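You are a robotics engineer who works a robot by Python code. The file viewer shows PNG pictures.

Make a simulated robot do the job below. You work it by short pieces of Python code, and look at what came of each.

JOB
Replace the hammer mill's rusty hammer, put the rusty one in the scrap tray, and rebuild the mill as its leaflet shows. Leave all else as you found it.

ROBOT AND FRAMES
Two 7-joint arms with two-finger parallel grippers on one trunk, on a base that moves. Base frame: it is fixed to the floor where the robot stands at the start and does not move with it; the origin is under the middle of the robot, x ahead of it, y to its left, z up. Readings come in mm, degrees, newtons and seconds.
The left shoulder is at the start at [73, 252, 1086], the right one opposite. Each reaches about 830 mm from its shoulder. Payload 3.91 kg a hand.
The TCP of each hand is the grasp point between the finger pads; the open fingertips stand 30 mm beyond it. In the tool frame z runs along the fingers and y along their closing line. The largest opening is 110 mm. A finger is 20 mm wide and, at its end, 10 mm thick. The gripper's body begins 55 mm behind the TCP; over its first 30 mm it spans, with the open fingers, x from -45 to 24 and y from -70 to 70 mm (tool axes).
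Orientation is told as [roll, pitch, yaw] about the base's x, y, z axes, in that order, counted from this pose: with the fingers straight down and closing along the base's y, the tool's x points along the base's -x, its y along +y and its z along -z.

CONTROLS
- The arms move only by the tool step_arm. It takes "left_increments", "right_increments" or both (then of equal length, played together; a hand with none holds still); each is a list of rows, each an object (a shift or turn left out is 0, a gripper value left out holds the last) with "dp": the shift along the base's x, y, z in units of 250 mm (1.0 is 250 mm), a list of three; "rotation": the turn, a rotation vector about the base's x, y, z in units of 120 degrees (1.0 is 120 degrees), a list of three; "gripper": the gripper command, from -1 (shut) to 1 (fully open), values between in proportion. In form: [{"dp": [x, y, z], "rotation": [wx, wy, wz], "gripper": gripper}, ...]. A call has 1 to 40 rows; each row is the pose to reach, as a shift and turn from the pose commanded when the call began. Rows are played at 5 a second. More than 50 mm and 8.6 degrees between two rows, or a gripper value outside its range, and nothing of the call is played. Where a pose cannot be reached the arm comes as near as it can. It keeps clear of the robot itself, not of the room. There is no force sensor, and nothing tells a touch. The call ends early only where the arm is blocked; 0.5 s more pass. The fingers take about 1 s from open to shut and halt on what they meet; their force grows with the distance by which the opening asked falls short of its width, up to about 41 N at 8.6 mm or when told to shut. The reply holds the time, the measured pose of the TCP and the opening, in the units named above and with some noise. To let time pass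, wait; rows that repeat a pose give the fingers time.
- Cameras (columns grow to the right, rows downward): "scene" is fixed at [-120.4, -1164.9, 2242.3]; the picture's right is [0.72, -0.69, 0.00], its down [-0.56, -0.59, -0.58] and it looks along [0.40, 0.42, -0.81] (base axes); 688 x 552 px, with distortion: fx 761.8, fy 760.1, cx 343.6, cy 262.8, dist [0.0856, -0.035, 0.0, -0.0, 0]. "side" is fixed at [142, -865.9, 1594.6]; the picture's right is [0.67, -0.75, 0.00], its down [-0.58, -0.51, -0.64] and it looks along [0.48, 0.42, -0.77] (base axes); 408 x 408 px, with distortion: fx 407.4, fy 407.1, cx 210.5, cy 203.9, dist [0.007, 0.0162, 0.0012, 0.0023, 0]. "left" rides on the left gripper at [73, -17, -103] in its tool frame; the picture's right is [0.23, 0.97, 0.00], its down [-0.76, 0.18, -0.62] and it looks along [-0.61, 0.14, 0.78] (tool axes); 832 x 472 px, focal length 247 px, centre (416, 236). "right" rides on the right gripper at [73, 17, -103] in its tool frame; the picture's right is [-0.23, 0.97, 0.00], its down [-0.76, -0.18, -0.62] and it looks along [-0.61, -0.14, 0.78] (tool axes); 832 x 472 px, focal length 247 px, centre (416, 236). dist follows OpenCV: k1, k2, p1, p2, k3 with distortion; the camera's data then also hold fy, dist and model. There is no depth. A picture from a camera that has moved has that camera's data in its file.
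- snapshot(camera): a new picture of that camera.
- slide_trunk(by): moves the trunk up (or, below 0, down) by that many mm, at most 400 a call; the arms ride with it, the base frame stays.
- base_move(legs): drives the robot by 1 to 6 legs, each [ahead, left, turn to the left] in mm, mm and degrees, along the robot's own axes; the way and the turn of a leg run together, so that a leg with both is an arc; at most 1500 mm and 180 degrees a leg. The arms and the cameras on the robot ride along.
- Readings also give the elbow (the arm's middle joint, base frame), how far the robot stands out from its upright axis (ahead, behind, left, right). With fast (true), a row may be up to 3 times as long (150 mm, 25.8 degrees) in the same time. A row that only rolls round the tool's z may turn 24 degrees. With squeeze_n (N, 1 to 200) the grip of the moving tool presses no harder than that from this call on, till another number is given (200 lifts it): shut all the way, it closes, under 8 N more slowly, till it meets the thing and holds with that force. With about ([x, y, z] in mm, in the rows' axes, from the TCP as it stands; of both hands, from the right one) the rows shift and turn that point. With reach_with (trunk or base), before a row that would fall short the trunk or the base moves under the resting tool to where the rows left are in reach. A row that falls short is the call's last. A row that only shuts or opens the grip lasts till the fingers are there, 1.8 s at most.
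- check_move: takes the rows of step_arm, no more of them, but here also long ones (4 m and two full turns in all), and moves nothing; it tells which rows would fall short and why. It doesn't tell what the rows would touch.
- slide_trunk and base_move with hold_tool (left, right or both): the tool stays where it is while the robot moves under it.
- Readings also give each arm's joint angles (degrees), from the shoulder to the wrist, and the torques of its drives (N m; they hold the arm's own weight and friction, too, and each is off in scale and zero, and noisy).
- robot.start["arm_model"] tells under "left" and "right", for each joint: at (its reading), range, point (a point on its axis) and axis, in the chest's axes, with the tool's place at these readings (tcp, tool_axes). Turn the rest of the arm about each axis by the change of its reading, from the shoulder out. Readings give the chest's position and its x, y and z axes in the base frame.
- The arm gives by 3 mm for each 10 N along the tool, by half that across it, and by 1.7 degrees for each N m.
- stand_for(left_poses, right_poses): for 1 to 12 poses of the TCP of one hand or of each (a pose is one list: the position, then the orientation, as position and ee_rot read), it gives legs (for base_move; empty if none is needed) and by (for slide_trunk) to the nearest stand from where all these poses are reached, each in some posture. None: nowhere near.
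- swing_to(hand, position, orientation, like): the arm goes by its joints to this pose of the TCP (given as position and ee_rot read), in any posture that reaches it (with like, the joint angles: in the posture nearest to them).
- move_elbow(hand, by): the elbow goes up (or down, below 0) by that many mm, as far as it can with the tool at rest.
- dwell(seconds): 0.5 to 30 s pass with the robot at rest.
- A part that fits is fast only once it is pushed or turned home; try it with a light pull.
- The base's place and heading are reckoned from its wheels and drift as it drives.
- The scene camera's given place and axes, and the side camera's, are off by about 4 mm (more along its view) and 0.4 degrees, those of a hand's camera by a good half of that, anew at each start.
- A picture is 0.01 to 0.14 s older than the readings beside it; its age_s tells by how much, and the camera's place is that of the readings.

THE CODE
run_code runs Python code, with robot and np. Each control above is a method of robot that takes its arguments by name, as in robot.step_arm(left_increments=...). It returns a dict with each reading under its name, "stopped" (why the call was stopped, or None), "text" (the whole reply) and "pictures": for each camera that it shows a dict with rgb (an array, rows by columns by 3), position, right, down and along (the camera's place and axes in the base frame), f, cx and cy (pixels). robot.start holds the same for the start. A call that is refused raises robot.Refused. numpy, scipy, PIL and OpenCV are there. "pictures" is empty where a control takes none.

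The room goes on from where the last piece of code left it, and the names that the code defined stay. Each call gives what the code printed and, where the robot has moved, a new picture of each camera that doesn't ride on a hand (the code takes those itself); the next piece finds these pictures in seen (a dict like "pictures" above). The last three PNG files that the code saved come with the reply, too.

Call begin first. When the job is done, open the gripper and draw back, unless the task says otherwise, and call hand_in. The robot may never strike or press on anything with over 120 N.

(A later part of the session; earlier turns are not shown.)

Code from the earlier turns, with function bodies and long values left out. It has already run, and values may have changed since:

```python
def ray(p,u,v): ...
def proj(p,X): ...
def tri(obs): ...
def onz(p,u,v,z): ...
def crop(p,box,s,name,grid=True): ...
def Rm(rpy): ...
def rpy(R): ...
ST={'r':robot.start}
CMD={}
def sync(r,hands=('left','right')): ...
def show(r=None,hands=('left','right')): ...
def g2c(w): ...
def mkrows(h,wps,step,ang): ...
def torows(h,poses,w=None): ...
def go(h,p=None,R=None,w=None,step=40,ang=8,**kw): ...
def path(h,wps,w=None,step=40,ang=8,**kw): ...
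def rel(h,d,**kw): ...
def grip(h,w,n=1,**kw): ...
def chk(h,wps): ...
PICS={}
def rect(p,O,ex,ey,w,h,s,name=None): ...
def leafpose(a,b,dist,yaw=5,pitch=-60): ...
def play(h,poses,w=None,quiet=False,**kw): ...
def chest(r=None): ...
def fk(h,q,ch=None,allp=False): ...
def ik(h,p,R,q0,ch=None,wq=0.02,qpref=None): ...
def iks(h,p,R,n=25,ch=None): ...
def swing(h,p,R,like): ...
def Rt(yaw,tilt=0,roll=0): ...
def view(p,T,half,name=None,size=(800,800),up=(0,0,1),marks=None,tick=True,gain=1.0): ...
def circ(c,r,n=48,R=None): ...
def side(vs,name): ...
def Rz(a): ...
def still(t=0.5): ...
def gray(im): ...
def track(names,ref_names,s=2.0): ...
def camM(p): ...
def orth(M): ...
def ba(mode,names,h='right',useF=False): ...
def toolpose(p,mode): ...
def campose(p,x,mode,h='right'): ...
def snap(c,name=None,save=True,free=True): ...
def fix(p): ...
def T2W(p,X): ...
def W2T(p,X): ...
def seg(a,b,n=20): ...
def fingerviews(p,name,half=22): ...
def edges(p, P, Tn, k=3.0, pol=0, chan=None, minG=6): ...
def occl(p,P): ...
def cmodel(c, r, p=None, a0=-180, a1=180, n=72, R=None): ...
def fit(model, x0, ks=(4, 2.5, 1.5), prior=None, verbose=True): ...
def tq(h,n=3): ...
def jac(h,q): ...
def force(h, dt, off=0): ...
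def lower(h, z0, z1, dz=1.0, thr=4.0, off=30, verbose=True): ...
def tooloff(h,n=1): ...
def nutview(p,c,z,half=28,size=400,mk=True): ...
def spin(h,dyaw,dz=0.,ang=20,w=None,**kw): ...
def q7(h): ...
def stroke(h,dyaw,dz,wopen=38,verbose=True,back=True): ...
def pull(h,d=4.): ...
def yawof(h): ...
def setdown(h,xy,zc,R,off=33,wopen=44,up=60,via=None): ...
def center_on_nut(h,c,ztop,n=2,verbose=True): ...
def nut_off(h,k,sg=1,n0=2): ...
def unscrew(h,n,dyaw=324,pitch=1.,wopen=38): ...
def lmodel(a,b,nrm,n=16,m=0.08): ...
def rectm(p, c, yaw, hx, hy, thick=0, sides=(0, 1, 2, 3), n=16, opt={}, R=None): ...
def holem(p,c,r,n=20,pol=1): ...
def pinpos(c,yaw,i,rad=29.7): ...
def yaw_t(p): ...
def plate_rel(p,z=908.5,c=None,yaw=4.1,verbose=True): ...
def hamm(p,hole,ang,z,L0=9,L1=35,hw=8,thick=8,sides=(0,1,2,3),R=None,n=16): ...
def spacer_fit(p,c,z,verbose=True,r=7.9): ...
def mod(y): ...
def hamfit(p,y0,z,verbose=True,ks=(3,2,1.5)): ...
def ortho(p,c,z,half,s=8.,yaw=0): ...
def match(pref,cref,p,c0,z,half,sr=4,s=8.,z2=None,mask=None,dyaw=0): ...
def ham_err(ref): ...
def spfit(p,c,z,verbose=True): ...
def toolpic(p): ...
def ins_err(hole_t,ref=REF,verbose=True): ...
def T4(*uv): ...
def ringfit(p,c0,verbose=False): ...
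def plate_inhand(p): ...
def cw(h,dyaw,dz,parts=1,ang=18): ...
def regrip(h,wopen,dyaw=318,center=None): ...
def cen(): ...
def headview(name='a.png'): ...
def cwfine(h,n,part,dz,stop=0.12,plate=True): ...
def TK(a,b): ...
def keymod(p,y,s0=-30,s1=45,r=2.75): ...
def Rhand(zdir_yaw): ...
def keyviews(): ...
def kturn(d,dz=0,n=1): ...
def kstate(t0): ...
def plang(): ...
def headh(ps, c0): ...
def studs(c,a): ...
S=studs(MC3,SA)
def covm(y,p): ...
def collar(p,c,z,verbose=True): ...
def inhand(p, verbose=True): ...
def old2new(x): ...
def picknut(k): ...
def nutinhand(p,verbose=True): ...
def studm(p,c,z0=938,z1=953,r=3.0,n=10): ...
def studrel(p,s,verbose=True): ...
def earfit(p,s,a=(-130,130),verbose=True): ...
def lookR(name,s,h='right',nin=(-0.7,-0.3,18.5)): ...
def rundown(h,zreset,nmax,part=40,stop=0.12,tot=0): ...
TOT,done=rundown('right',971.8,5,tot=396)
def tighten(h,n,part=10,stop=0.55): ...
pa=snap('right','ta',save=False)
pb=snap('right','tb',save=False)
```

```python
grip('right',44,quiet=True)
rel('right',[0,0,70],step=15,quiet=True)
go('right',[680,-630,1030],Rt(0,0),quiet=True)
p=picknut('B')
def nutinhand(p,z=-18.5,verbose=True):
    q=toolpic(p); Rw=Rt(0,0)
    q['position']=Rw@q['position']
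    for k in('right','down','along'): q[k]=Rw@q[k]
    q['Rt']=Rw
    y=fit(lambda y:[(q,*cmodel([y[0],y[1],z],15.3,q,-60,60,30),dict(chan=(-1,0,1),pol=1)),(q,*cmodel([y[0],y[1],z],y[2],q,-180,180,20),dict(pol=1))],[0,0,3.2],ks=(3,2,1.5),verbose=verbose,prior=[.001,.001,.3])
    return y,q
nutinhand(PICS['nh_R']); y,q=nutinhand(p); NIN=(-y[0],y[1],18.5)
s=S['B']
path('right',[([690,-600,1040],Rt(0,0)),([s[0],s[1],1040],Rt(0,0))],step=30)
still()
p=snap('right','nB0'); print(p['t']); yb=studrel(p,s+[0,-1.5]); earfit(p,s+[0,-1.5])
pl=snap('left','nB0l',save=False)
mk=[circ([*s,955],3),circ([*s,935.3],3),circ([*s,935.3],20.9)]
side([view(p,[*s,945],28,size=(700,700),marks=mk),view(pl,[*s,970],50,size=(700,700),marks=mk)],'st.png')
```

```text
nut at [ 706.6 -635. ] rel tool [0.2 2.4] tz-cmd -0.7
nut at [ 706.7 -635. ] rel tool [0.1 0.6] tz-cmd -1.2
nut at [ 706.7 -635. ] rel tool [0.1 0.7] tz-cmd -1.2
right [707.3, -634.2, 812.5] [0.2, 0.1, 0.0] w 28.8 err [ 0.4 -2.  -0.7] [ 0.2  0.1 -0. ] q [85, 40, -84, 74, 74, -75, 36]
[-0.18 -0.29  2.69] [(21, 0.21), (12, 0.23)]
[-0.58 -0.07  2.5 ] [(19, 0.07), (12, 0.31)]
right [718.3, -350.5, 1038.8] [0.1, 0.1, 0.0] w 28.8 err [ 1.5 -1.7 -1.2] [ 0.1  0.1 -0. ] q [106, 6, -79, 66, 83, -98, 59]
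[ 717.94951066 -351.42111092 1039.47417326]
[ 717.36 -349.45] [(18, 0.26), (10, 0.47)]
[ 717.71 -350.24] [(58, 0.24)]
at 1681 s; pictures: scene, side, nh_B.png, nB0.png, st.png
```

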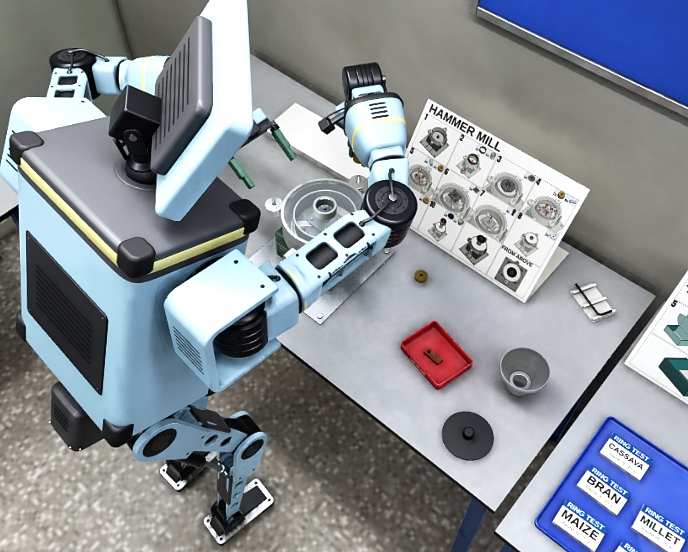

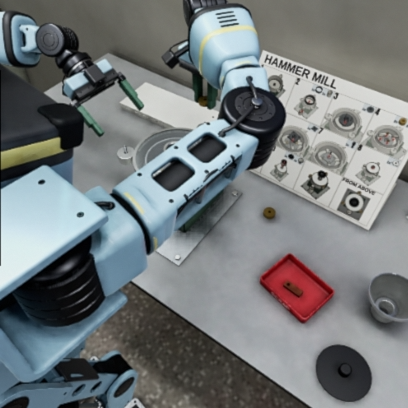

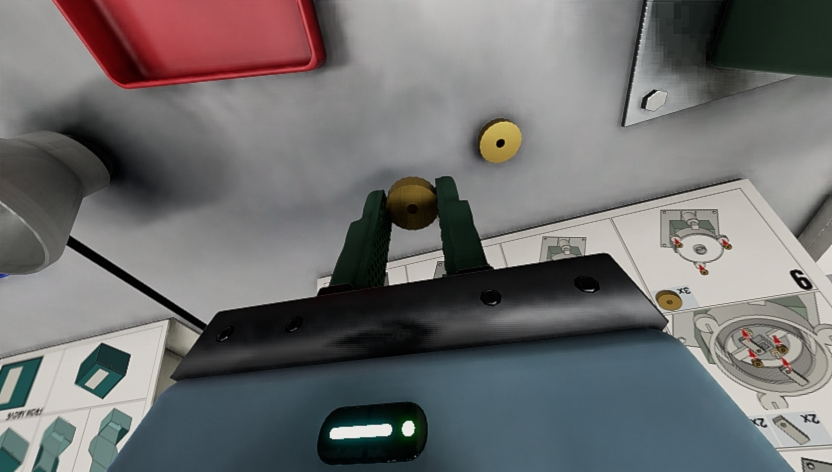

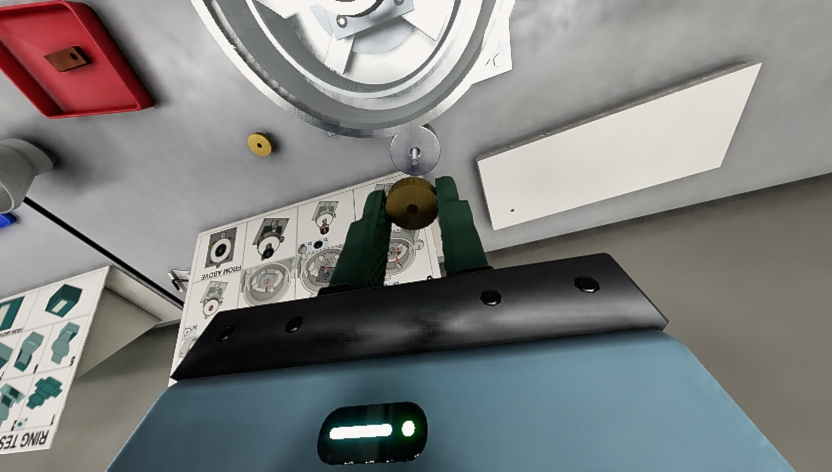

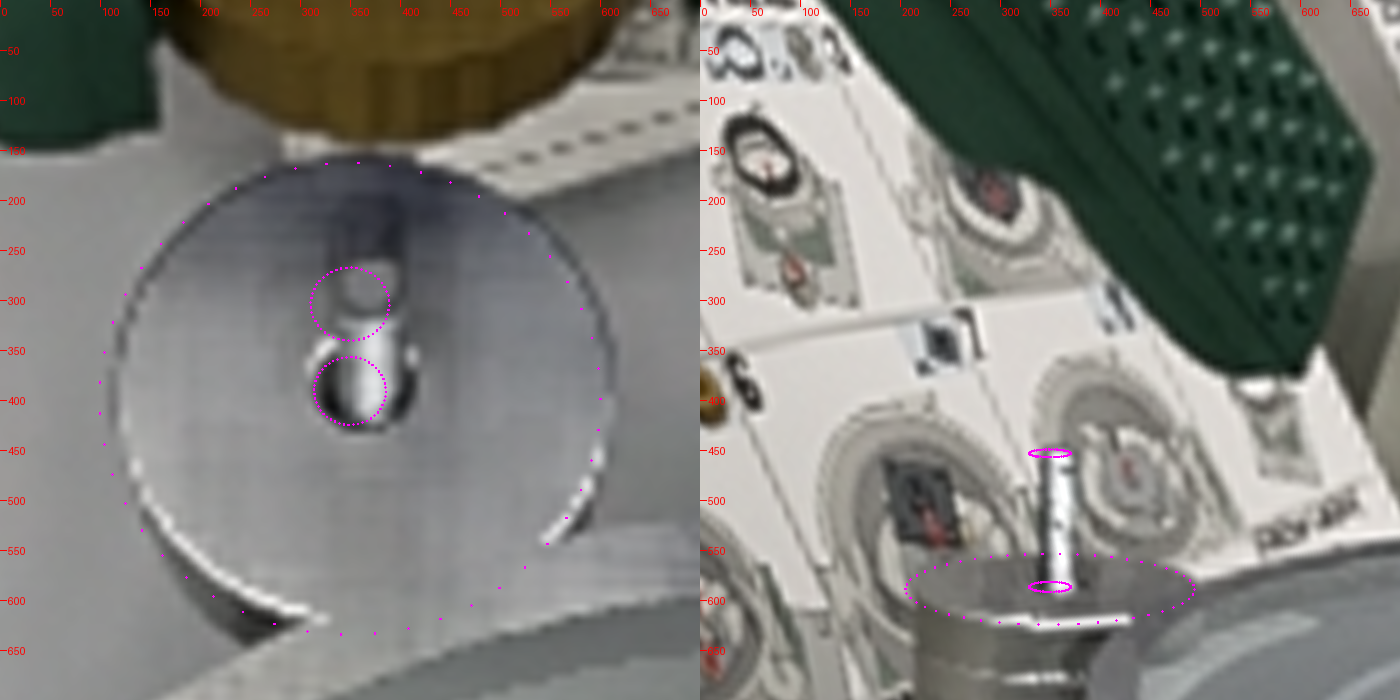

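```python
go('left',[585,-210,1010],Rt(-60,55),quiet=True)
go('right',[717.0,-347.8,1005],step=12,quiet=True)
go('right',[717.0,-347.8,993.5],step=4); still()
lookR('nB1',S['B'],nin=NIN);
```

```text
right [717.5, -350.7, 992.8] [0.1, 0.1, 0.0] w 28.8 err [ 0.5 -2.9 -0.7] [ 0.1  0.1 -0. ] q [103, 6, -82, 66, 81, -94, 59]
t [ 717.8 -351.   992.2] nut [ 717.2 -351.   973.7] cmd [ 717.  -347.8  993.5]
at 1685 s; pictures: scene, side, st.png
```

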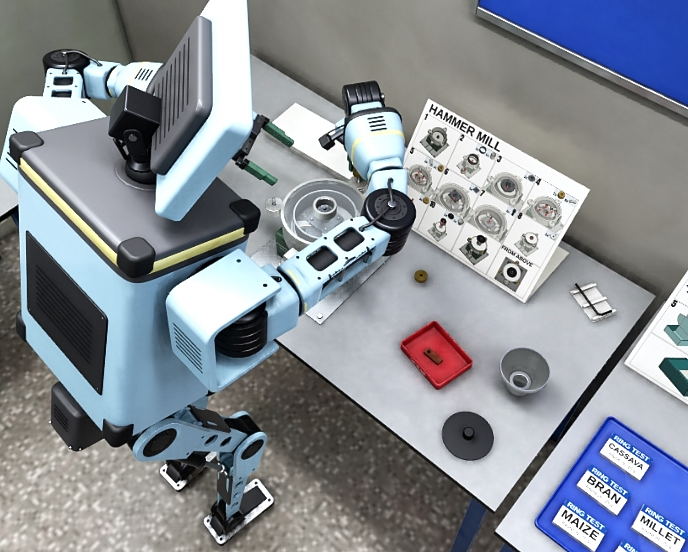

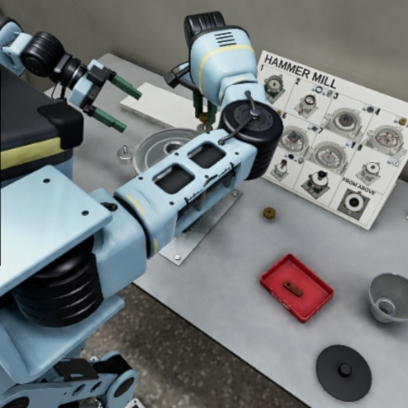

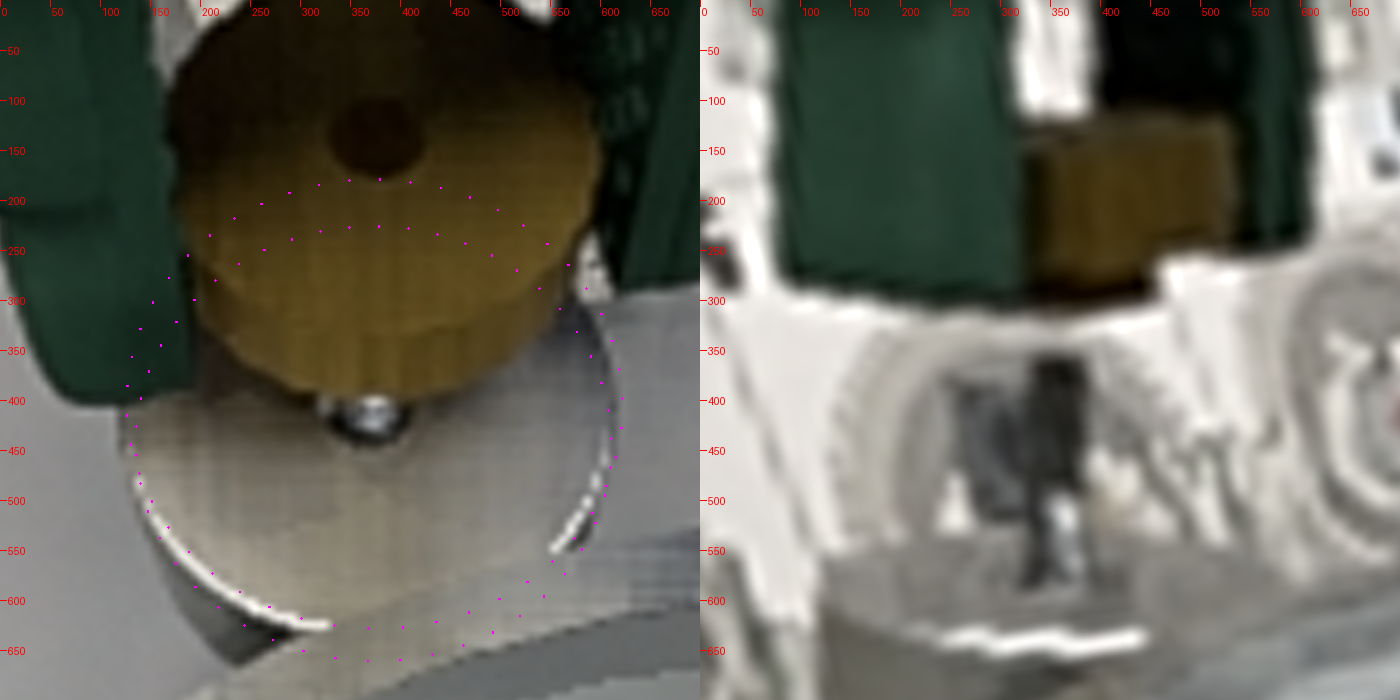

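```python
rel('right',[0.2,0.3,0],quiet=True)
z,F=lower('right',992,969,dz=1.0,thr=3.0,off=33)
lookR('nB2',S['B'],nin=NIN); print(q7('right'))
```

```text
(991.0, 988.9, [-0.2, -0.1, 0.1])
(990.0, 988.7, [-0.2, -0.1, 0.7])
(989.0, 987.9, [-0.2, -0.2, 0.6])
(988.0, 986.0, [-0.1, -0.2, 0.0])
(987.0, 986.1, [-0.0, 0.0, -0.1])
(986.0, 985.2, [-0.0, -0.3, 0.5])
(985.0, 984.1, [-0.1, -0.1, 0.3])
(984.0, 982.6, [-0.0, -0.2, 0.2])
(983.0, 982.4, [-0.1, -0.2, 0.7])
(982.0, 980.8, [-0.1, -0.2, 0.4])
(981.0, 980.9, [0.3, 0.0, 0.3])
(980.0, 978.7, [0.1, -0.2, 0.2])
(979.0, 978.7, [-0.1, -0.2, 0.5])
(978.0, 977.0, [-0.0, -0.3, 0.2])
(977.0, 976.6, [0.0, -0.3, 0.3])
(976.0, 974.8, [-0.1, -0.3, 0.3])
(975.0, 974.8, [0.1, -0.1, 0.1])
(974.0, 973.6, [-0.2, -0.6, 0.3])
(973.0, 972.5, [-0.3, -0.8, -0.1])
(972.0, 972.5, [1.6, -2.0, 2.8])
(971.0, 972.5, [0.1, -1.3, 4.9])
t [ 716.7 -349.8  972. ] nut [ 716.1 -349.8  953.5] cmd [ 717.2 -347.5  971. ]
58.5
at 1707 s; pictures: scene, side, st.png
```

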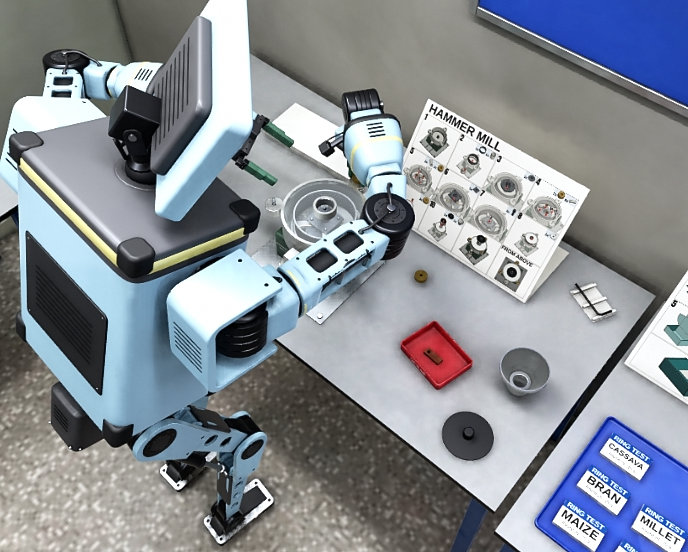

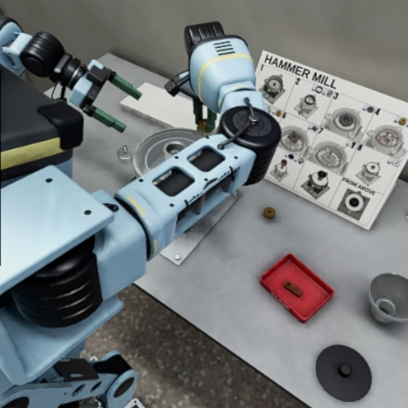

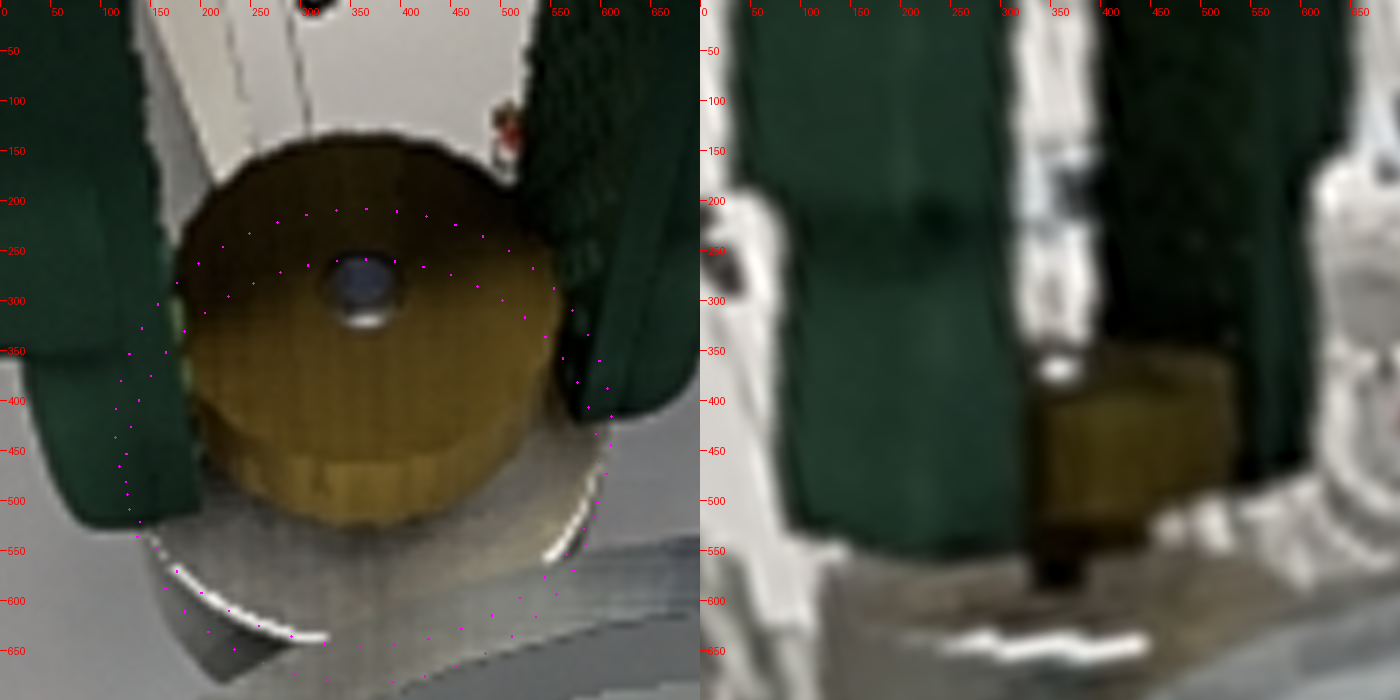

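```python
go('left',[565,-185,1010],Rt(-60,55),quiet=True)
d0=160-q7('right')
print(cw('right',d0,-0.3,parts=2))
grip('right',38,quiet=True); spin('right',318,1.0,ang=23.5,quiet=True); grip('right',0,quiet=True)
print(q7('right'),ST['r']['right_width'])
print(cw('right',318,-1.2,parts=4))
pr_=pull('right',4); print('pull',pr_); rel('right',[0,0,-4],step=2,quiet=True)
if pr_[1]<-4:
    TOT,done=rundown('right',971.5,5,tot=d0+318)
    print(TOT,done,CMD['right'][0])
lookR('nB3',S['B'],nin=NIN);
```

```text
[(-0.01, np.float64(-0.1), 972.3, 28.8), (0.01, np.float64(0.0), 972.2, 28.8)]
-157.7 28.9
[(0.02, np.float64(-0.1), 970.9, 28.8), (0.04, np.float64(-0.1), 971.1, 28.8), (0.02, np.float64(-0.4), 970.9, 28.8), (0.02, np.float64(-0.1), 970.7, 28.8)]
pull (0.7, np.float64(-10.7))
[(460, -0.01, -0.1), (500, -0.01, -0.2), (540, 0.02, -0.2), (580, -0.02, -0.3), (620, 0.01, -0.2), (660, 0.0, -0.3), (700, 0.01, -0.4), (737, -0.04, -0.3)] (969.9, 28.4)
[(777, -0.02, -0.1), (817, 0.0, -0.1), (857, 0.06, -0.1), (897, -0.01, -0.1), (937, 0.01, -0.1), (977, -0.01, 0.1), (1017, 0.04, 0.1), (1055, 0.02, 0.2)] (969.7, 28.9)
[(1095, -0.03, 0.1), (1135, 0.04, 0.2), (1175, 0.03, -0.2), (1215, 0.03, 0.1), (1255, -0.03, 0.1), (1295, -0.04, 0.2), (1335, -0.08, -0.2), (1372, 0.05, 0.1)] (969.2, 28.3)
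[(1412, -0.03, -0.2), (1452, 0.11, 0.1), (1492, 0.34, 0.1)]
torque (0.34, np.float64(0.1), 970.5, 28.8) q7 -37.2
1492.0 True [ 717.2        -347.5         971.16666667]
t [ 717.1 -350.2  970.5] nut [ 717.2 -350.7  952. ] cmd [ 717.2 -347.5  971.2]
at 1770 s; pictures: scene, side, st.png
```

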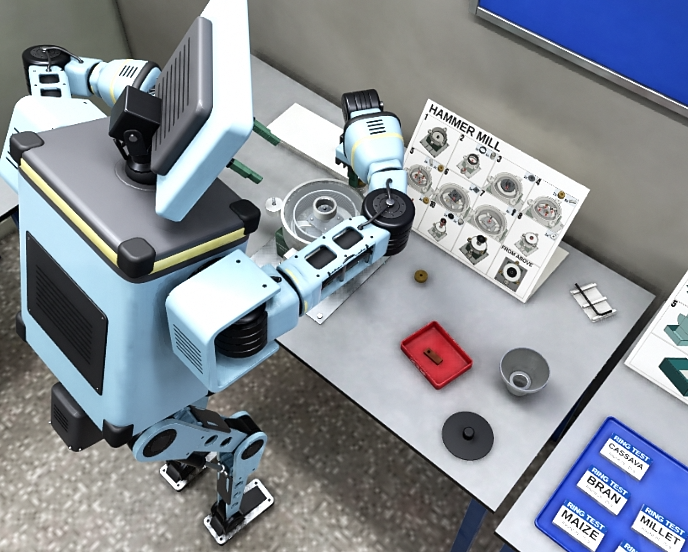

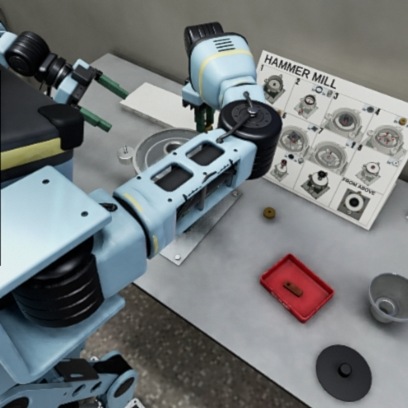

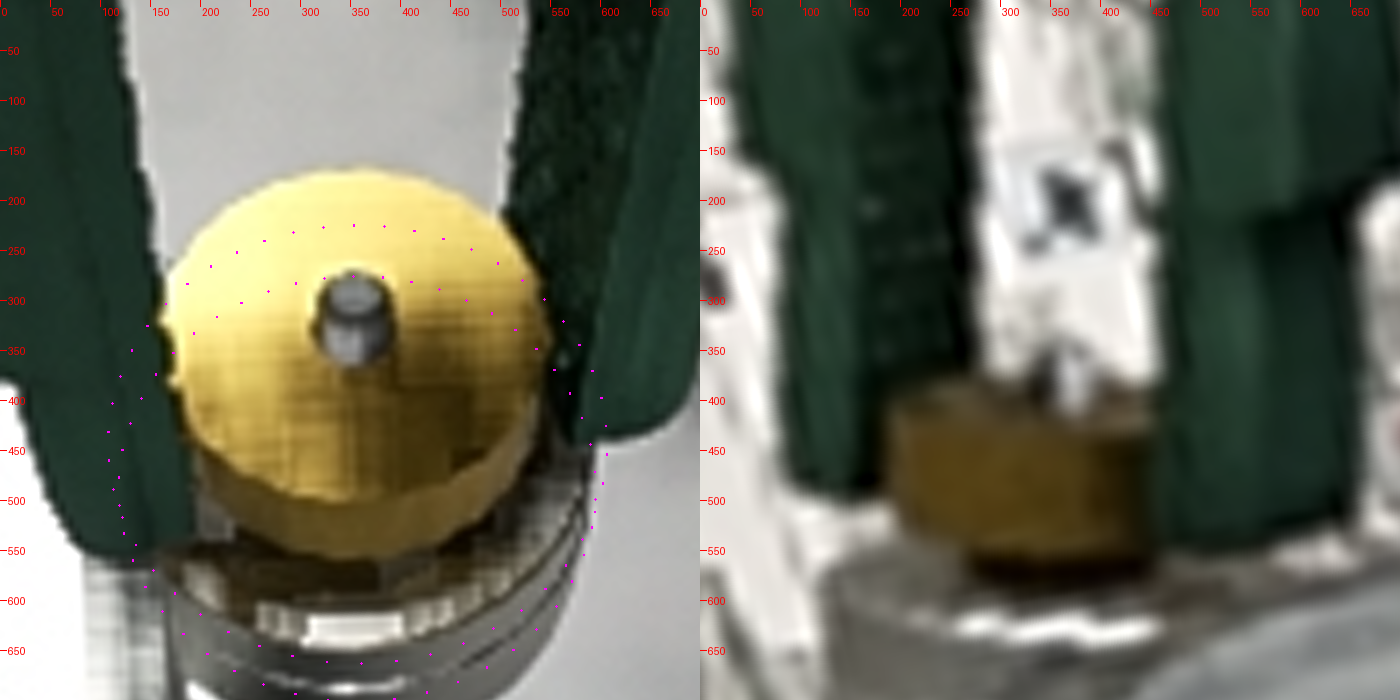

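```python
log=tighten('right',11,stop=0.62)
```

```text
[(-27, 0.33, 0.5, 28.9), (-17, 0.14, 0.4, 28.4), (-8, 0.32, 0.7, 27.9), (2, 0.38, 0.7, 28.1), (12, 0.42, 0.7, 28.1), (22, 0.47, 1.0, 28.1), (32, 0.5, 1.0, 28.3), (42, 0.51, 0.8, 28.3), (52, 0.44, 1.0, 28.9), (62, 0.24, 0.2, 29.0), (72, 0.08, 0.3, 28.4)]
at 1776 s; pictures: scene, side
```

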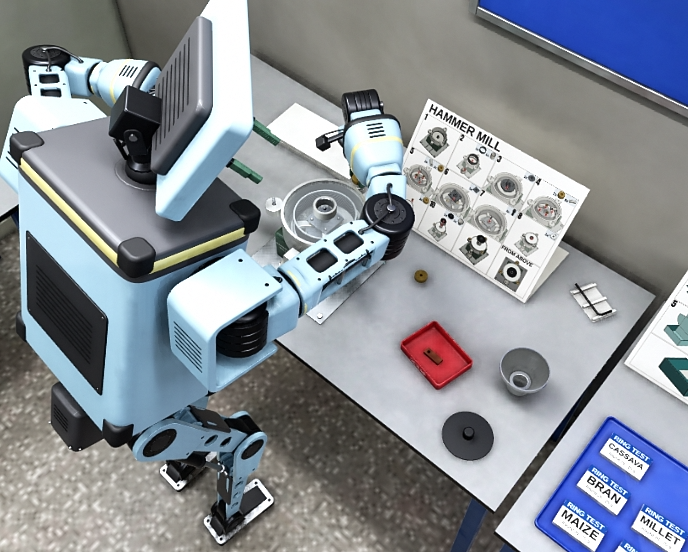

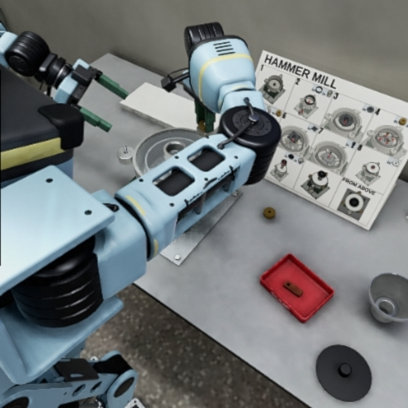

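```python
grip('right',38,quiet=True); spin('right',40,0,quiet=True); grip('right',0,quiet=True)
log=tighten('right',6,part=4,stop=0.5)
print('pull',pull('right',4)); rel('right',[0,0,-4],step=2,quiet=True)
```

```text
[(36, 0.15, 0.4, 28.5), (41, 0.02, 0.0, 28.4), (44, 0.21, 0.4, 28.5), (47, 0.45, 1.0, 28.3), (51, 0.49, 1.1, 28.4), (56, 0.41, 0.6, 28.9)]
pull (0.0, np.float64(-9.3))
at 1783 s; pictures: scene, side
```

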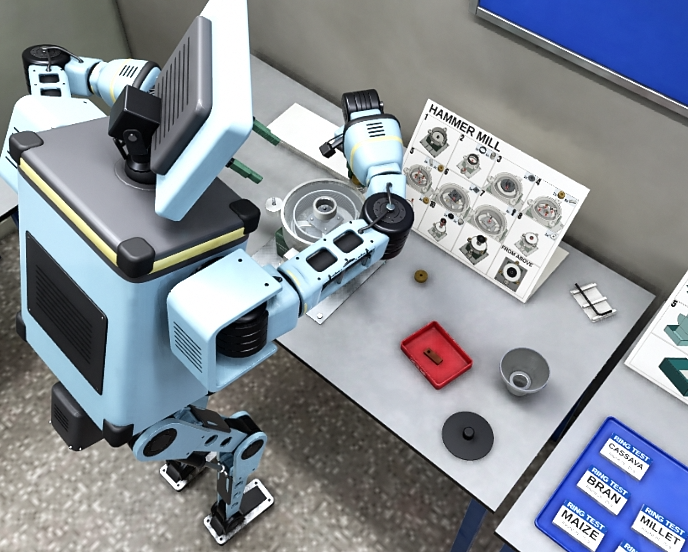

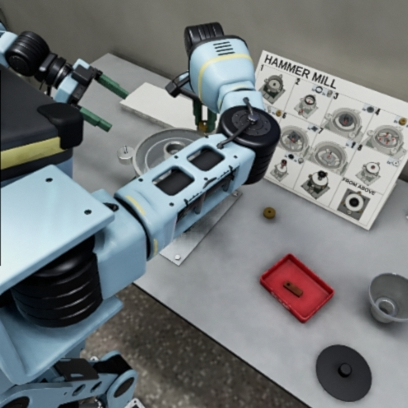

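```python
grip('right',44,quiet=True)
rel('right',[0,0,70],step=15,quiet=True)
go('left',[545,-80,1010],Rt(-90,55),quiet=True)
go('right',[690,-570,1030],Rt(0,0),quiet=True)
p=picknut('L')
y,q=nutinhand(p); NIN=(-y[0],y[1],18.5)
s=S['L']
path('right',[([690,-560,1045],Rt(0,0)),([s[0],s[1],1045],Rt(0,0)),([s[0],s[1],1040],Rt(0,0))],step=30)
still()
p=snap('right','nL0'); print(p['t']); yb=studrel(p,s+[0,-1.5]); earfit(p,s+[0,-1.5])
pl=snap('left','nL0l',save=False)
mk=[circ([*s,955],3),circ([*s,935.3],3),circ([*s,935.3],20.9)]
side([view(p,[*s,945],28,size=(700,700),marks=mk),view(pl,[*s,970],50,size=(700,700),marks=mk)],'st.png')
```

```text
nut at [ 708.2 -569.1] rel tool [0.1 0.1] tz-cmd -1.7
right [707.8, -568.6, 811.5] [-0.4, 0.0, 0.1] w 28.3 err [-0.1 -0.4 -1.7] [-0.4 -0.   0.1] q [85, 33, -86, 74, 73, -76, 43]
[-0.08 -0.18  2.75] [(23, 0.14), (14, 0.59)]
right [535.7, -265.0, 1039.4] [0.0, 0.2, 0.0] w 28.3 err [ 1.1 -0.8 -0.6] [0.  0.2 0. ] q [105, 1, -81, 98, 87, -99, 96]
[ 535.29012381 -265.76447767 1039.49772172]
[ 534.6  -264.05] [(17, 0.28), (7, 0.22)]
[ 534.8  -266.84] [(49, 0.19)]
at 1801 s; pictures: scene, side, nh_L.png, nL0.png, st.png
```

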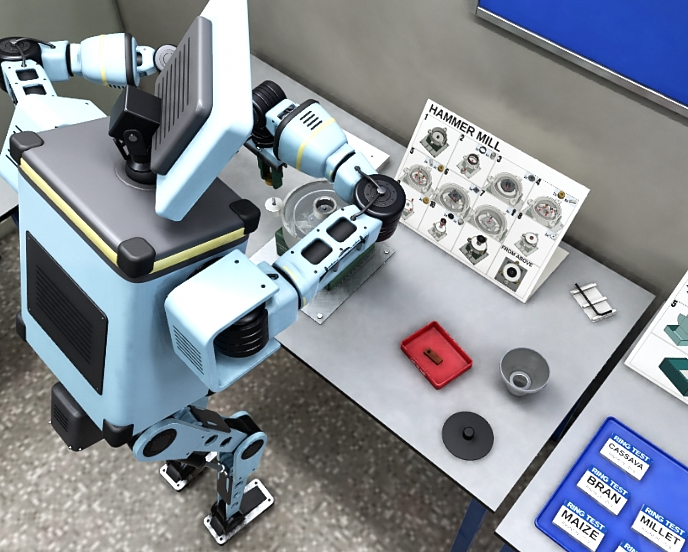

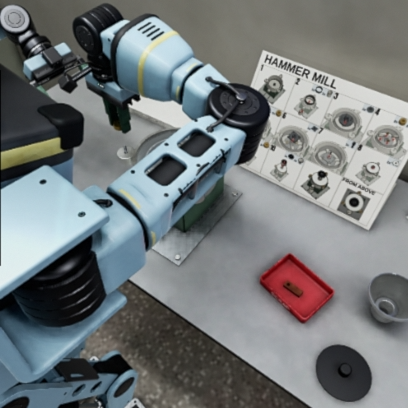

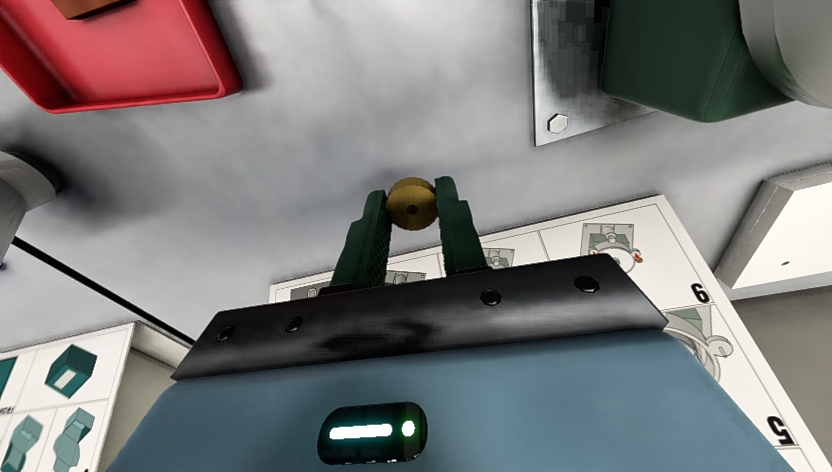

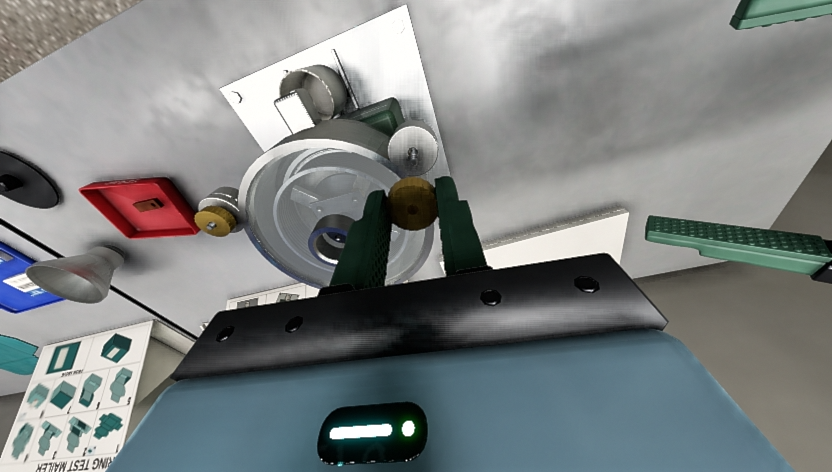

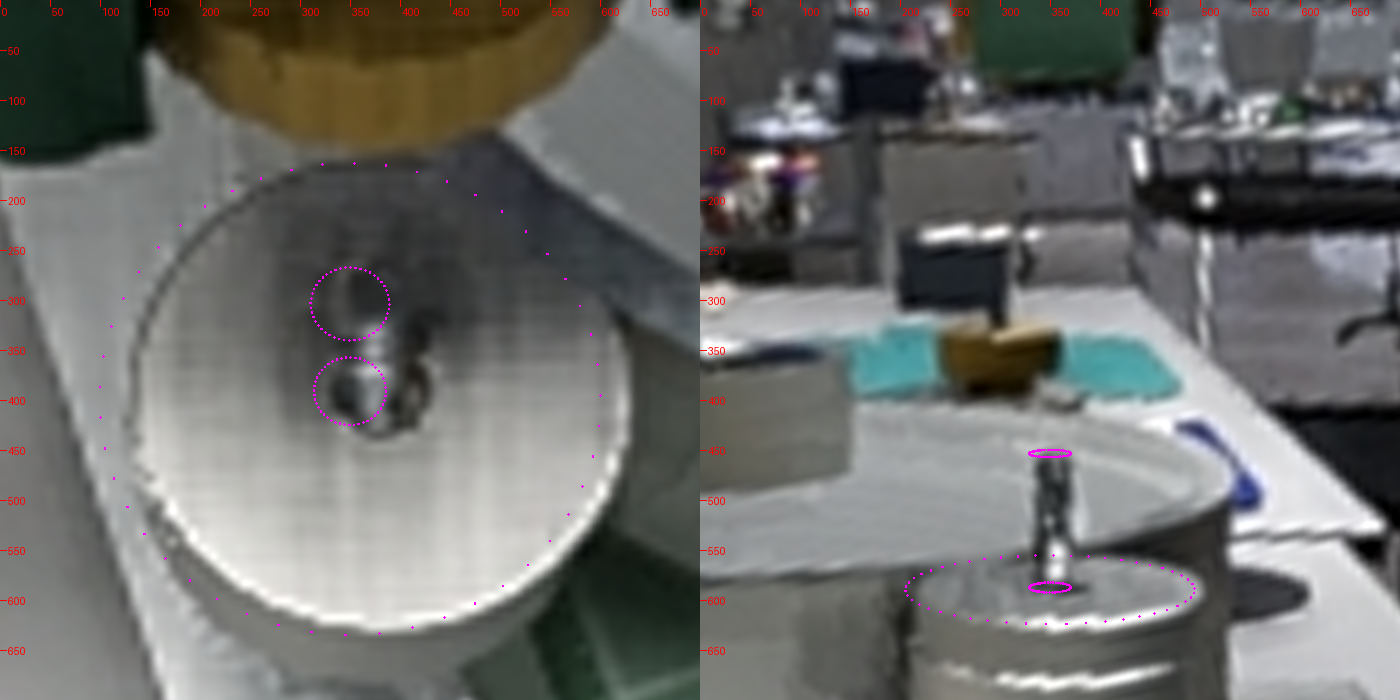

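```python
go('right',[534.1,-264.0,1005],step=12,quiet=True)
go('right',[534.1,-264.0,993.5],step=4); still()
lookR('nL1',S['L'],nin=NIN);
```

```text
right [534.2, -265.6, 992.7] [0.0, 0.2, 0.0] w 28.3 err [ 0.1 -1.6 -0.8] [0.  0.2 0. ] q [102, 2, -86, 98, 83, -95, 95]
t [ 533.7 -265.   993. ] nut [ 533.6 -265.2  974.5] cmd [ 534.1 -264.   993.5]
at 1804 s; pictures: scene, side, st.png
```

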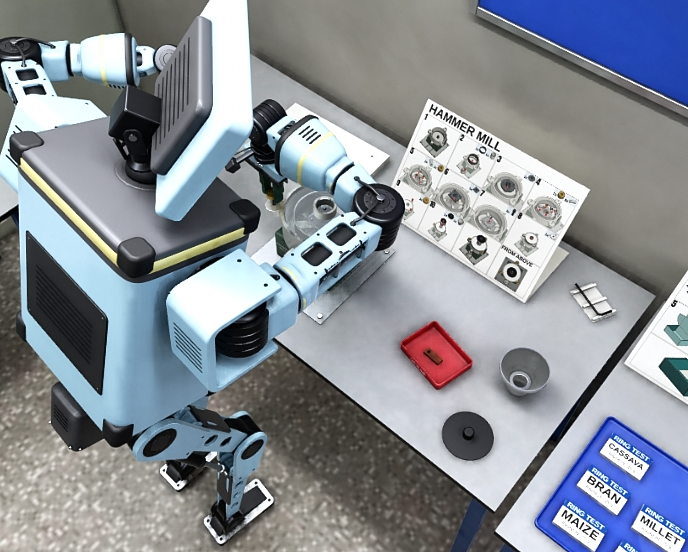

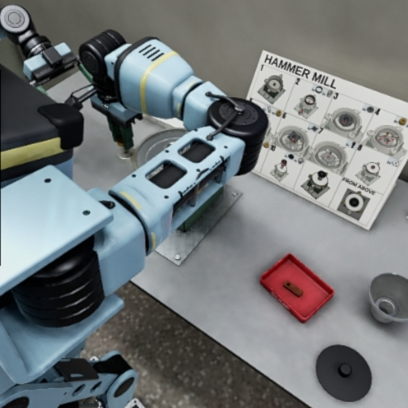

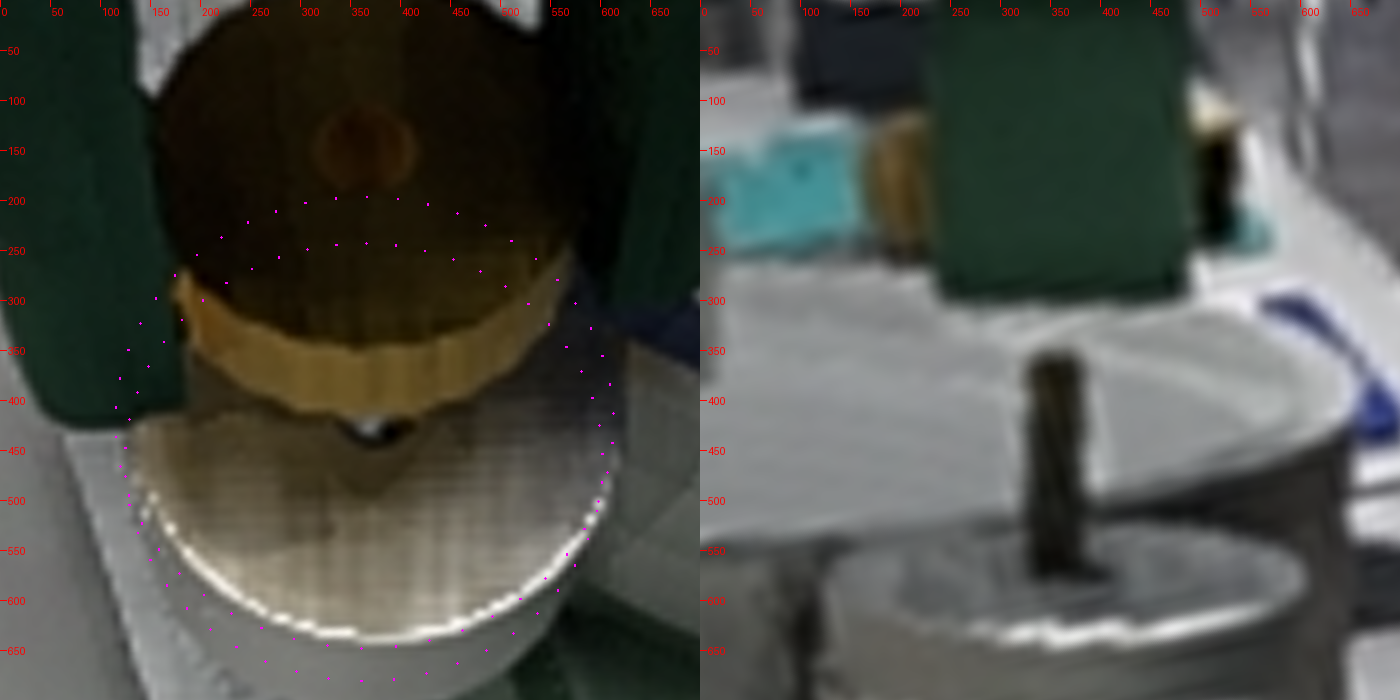

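```python
rel('right',[0,-0.2,0],quiet=True)
z,F=lower('right',992,969,dz=1.0,thr=3.0,off=33)
lookR('nL2',S['L'],nin=NIN); print(q7('right'))
```

```text
(991.0, 989.5, [-0.0, -0.1, 0.3])
(990.0, 988.3, [-0.2, -0.2, 0.1])
(989.0, 988.5, [-0.1, -0.0, 0.0])
(988.0, 987.8, [-0.1, -0.1, 0.2])
(987.0, 986.0, [0.6, 0.3, 1.5])
(986.0, 985.9, [0.2, 0.1, 0.1])
(985.0, 984.2, [2.1, 0.9, -0.1])
(984.0, 981.6, [0.7, 0.1, 0.0])
(983.0, 981.7, [0.2, -0.0, -0.2])
(982.0, 981.2, [0.0, -0.1, 0.2])
(981.0, 980.0, [0.1, -0.2, 0.1])
(980.0, 979.2, [0.0, -0.1, 0.2])
(979.0, 977.7, [1.6, -0.2, 0.1])
(978.0, 978.7, [2.8, 0.5, 0.9])
(977.0, 975.7, [2.8, 1.0, 0.7])
(976.0, 974.7, [2.7, 1.3, 0.8])
(975.0, 973.7, [0.8, 0.2, -0.3])
(974.0, 973.4, [2.2, 1.4, 0.7])
(973.0, 972.1, [2.1, 1.8, 0.5])
(972.0, 972.1, [1.9, 1.4, 2.8])
(971.0, 972.1, [1.8, 1.1, 5.3])
t [ 534.4 -265.9  972.2] nut [ 534.3 -266.1  953.7] cmd [ 534.1 -264.2  971. ]
94.7
at 1827 s; pictures: scene, side, st.png
```

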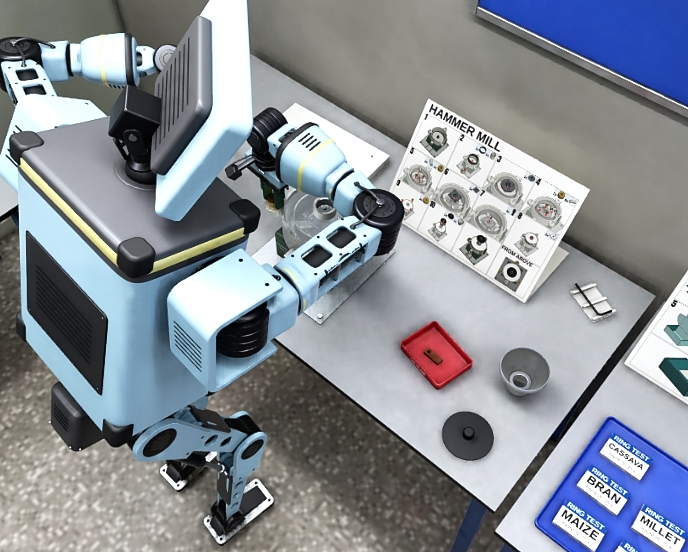

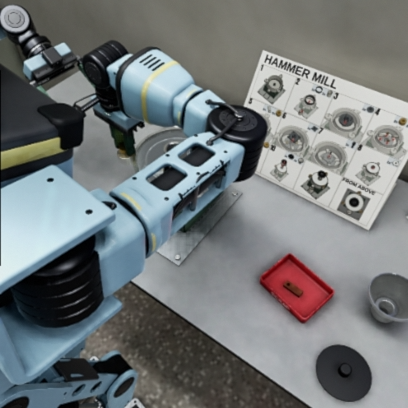

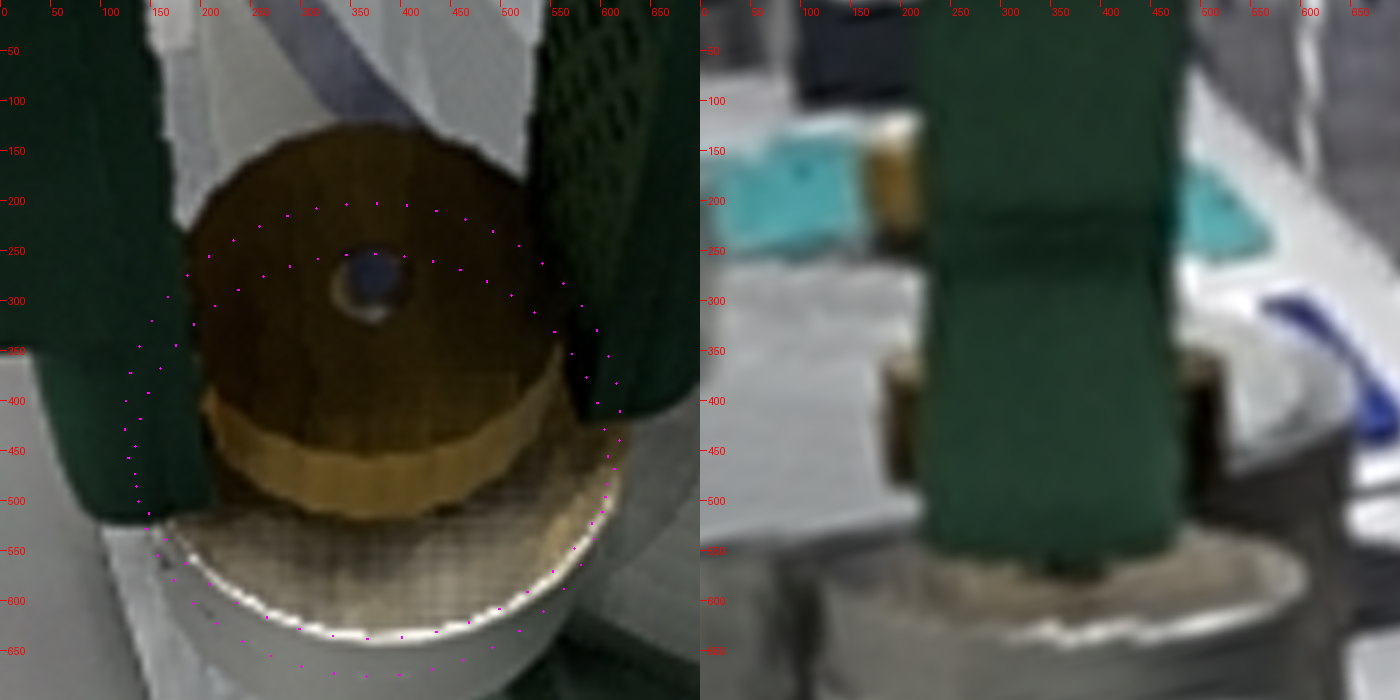

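```python
go('left',[545,-40,1010],Rt(-90,55),quiet=True)
rel('right',[0.4,0.3,0],quiet=True)
d0=160-q7('right')
print(cw('right',d0,-0.2,parts=2))
grip('right',38,quiet=True); spin('right',318,1.0,ang=23.5,quiet=True); grip('right',0,quiet=True)
print(q7('right'),ST['r']['right_width'])
print(cw('right',318,-1.2,parts=4))
pr_=pull('right',4); print('pull',pr_); rel('right',[0,0,-4],step=2,quiet=True)
if pr_[1]<-4:
    TOT,done=rundown('right',971.5,5,tot=d0+318)
    print(TOT,done,CMD['right'][0])
    if done: log=tighten('right',11,stop=0.6)
lookR('nL3',S['L'],nin=NIN);
```

```text
[(0.01, np.float64(0.0), 972.0, 28.3), (0.02, np.float64(0.2), 971.9, 28.3)]
-157.1 28.5
[(-0.06, np.float64(-0.2), 970.3, 28.5), (0.02, np.float64(-0.1), 970.1, 28.5), (0.04, np.float64(-0.1), 969.2, 28.5), (0.0, np.float64(-0.2), 969.0, 28.5)]
pull (0.0, np.float64(-6.8))
[(423, 0.04, -0.3), (463, -0.03, 0.0), (503, -0.02, -0.2), (543, 0.01, -0.2), (583, 0.01, -0.2), (623, -0.02, -0.1), (663, -0.01, -0.1), (702, 0.02, -0.3)] (969.4, 28.6)
[(742, -0.08, -0.1), (782, 0.0, -0.1), (822, -0.04, 0.0), (862, 0.02, -0.4), (902, -0.03, -0.1), (942, 0.02, 0.0), (982, 0.01, -0.3), (1018, -0.01, -0.2)] (969.8, 28.1)
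[(1058, -0.01, -0.1), (1098, -0.11, -0.3), (1138, 0.02, -0.2), (1178, 0.04, 0.2), (1218, 0.02, -0.2), (1258, -0.09, 0.0), (1298, -0.01, -0.1), (1336, 0.01, 0.1)] (970.5, 28.9)
[(1376, 0.01, 0.0), (1416, 0.04, -0.2), (1456, 0.19, 0.2)]
torque (0.19, np.float64(0.2), 970.5, 28.3) q7 -37.1
1456.4 True [ 534.5        -263.9         971.16666667]
[(-27, 0.2, 0.2, 28.3), (-17, 0.23, 0.4, 28.3), (-7, 0.27, 0.3, 28.3), (3, 0.32, 0.4, 28.3), (12, 0.35, 0.7, 28.3), (22, 0.38, 1.0, 28.3), (32, 0.45, 0.7, 28.3), (42, 0.46, 1.0, 28.3), (52, 0.52, 1.0, 28.3), (62, 0.54, 0.7, 28.4), (72, 0.33, 0.5, 28.8)]
t [ 533.5 -265.3  970. ] nut [ 533.5 -265.5  951.5] cmd [ 534.5 -263.9  971.2]
at 1895 s; pictures: scene, side, st.png
```

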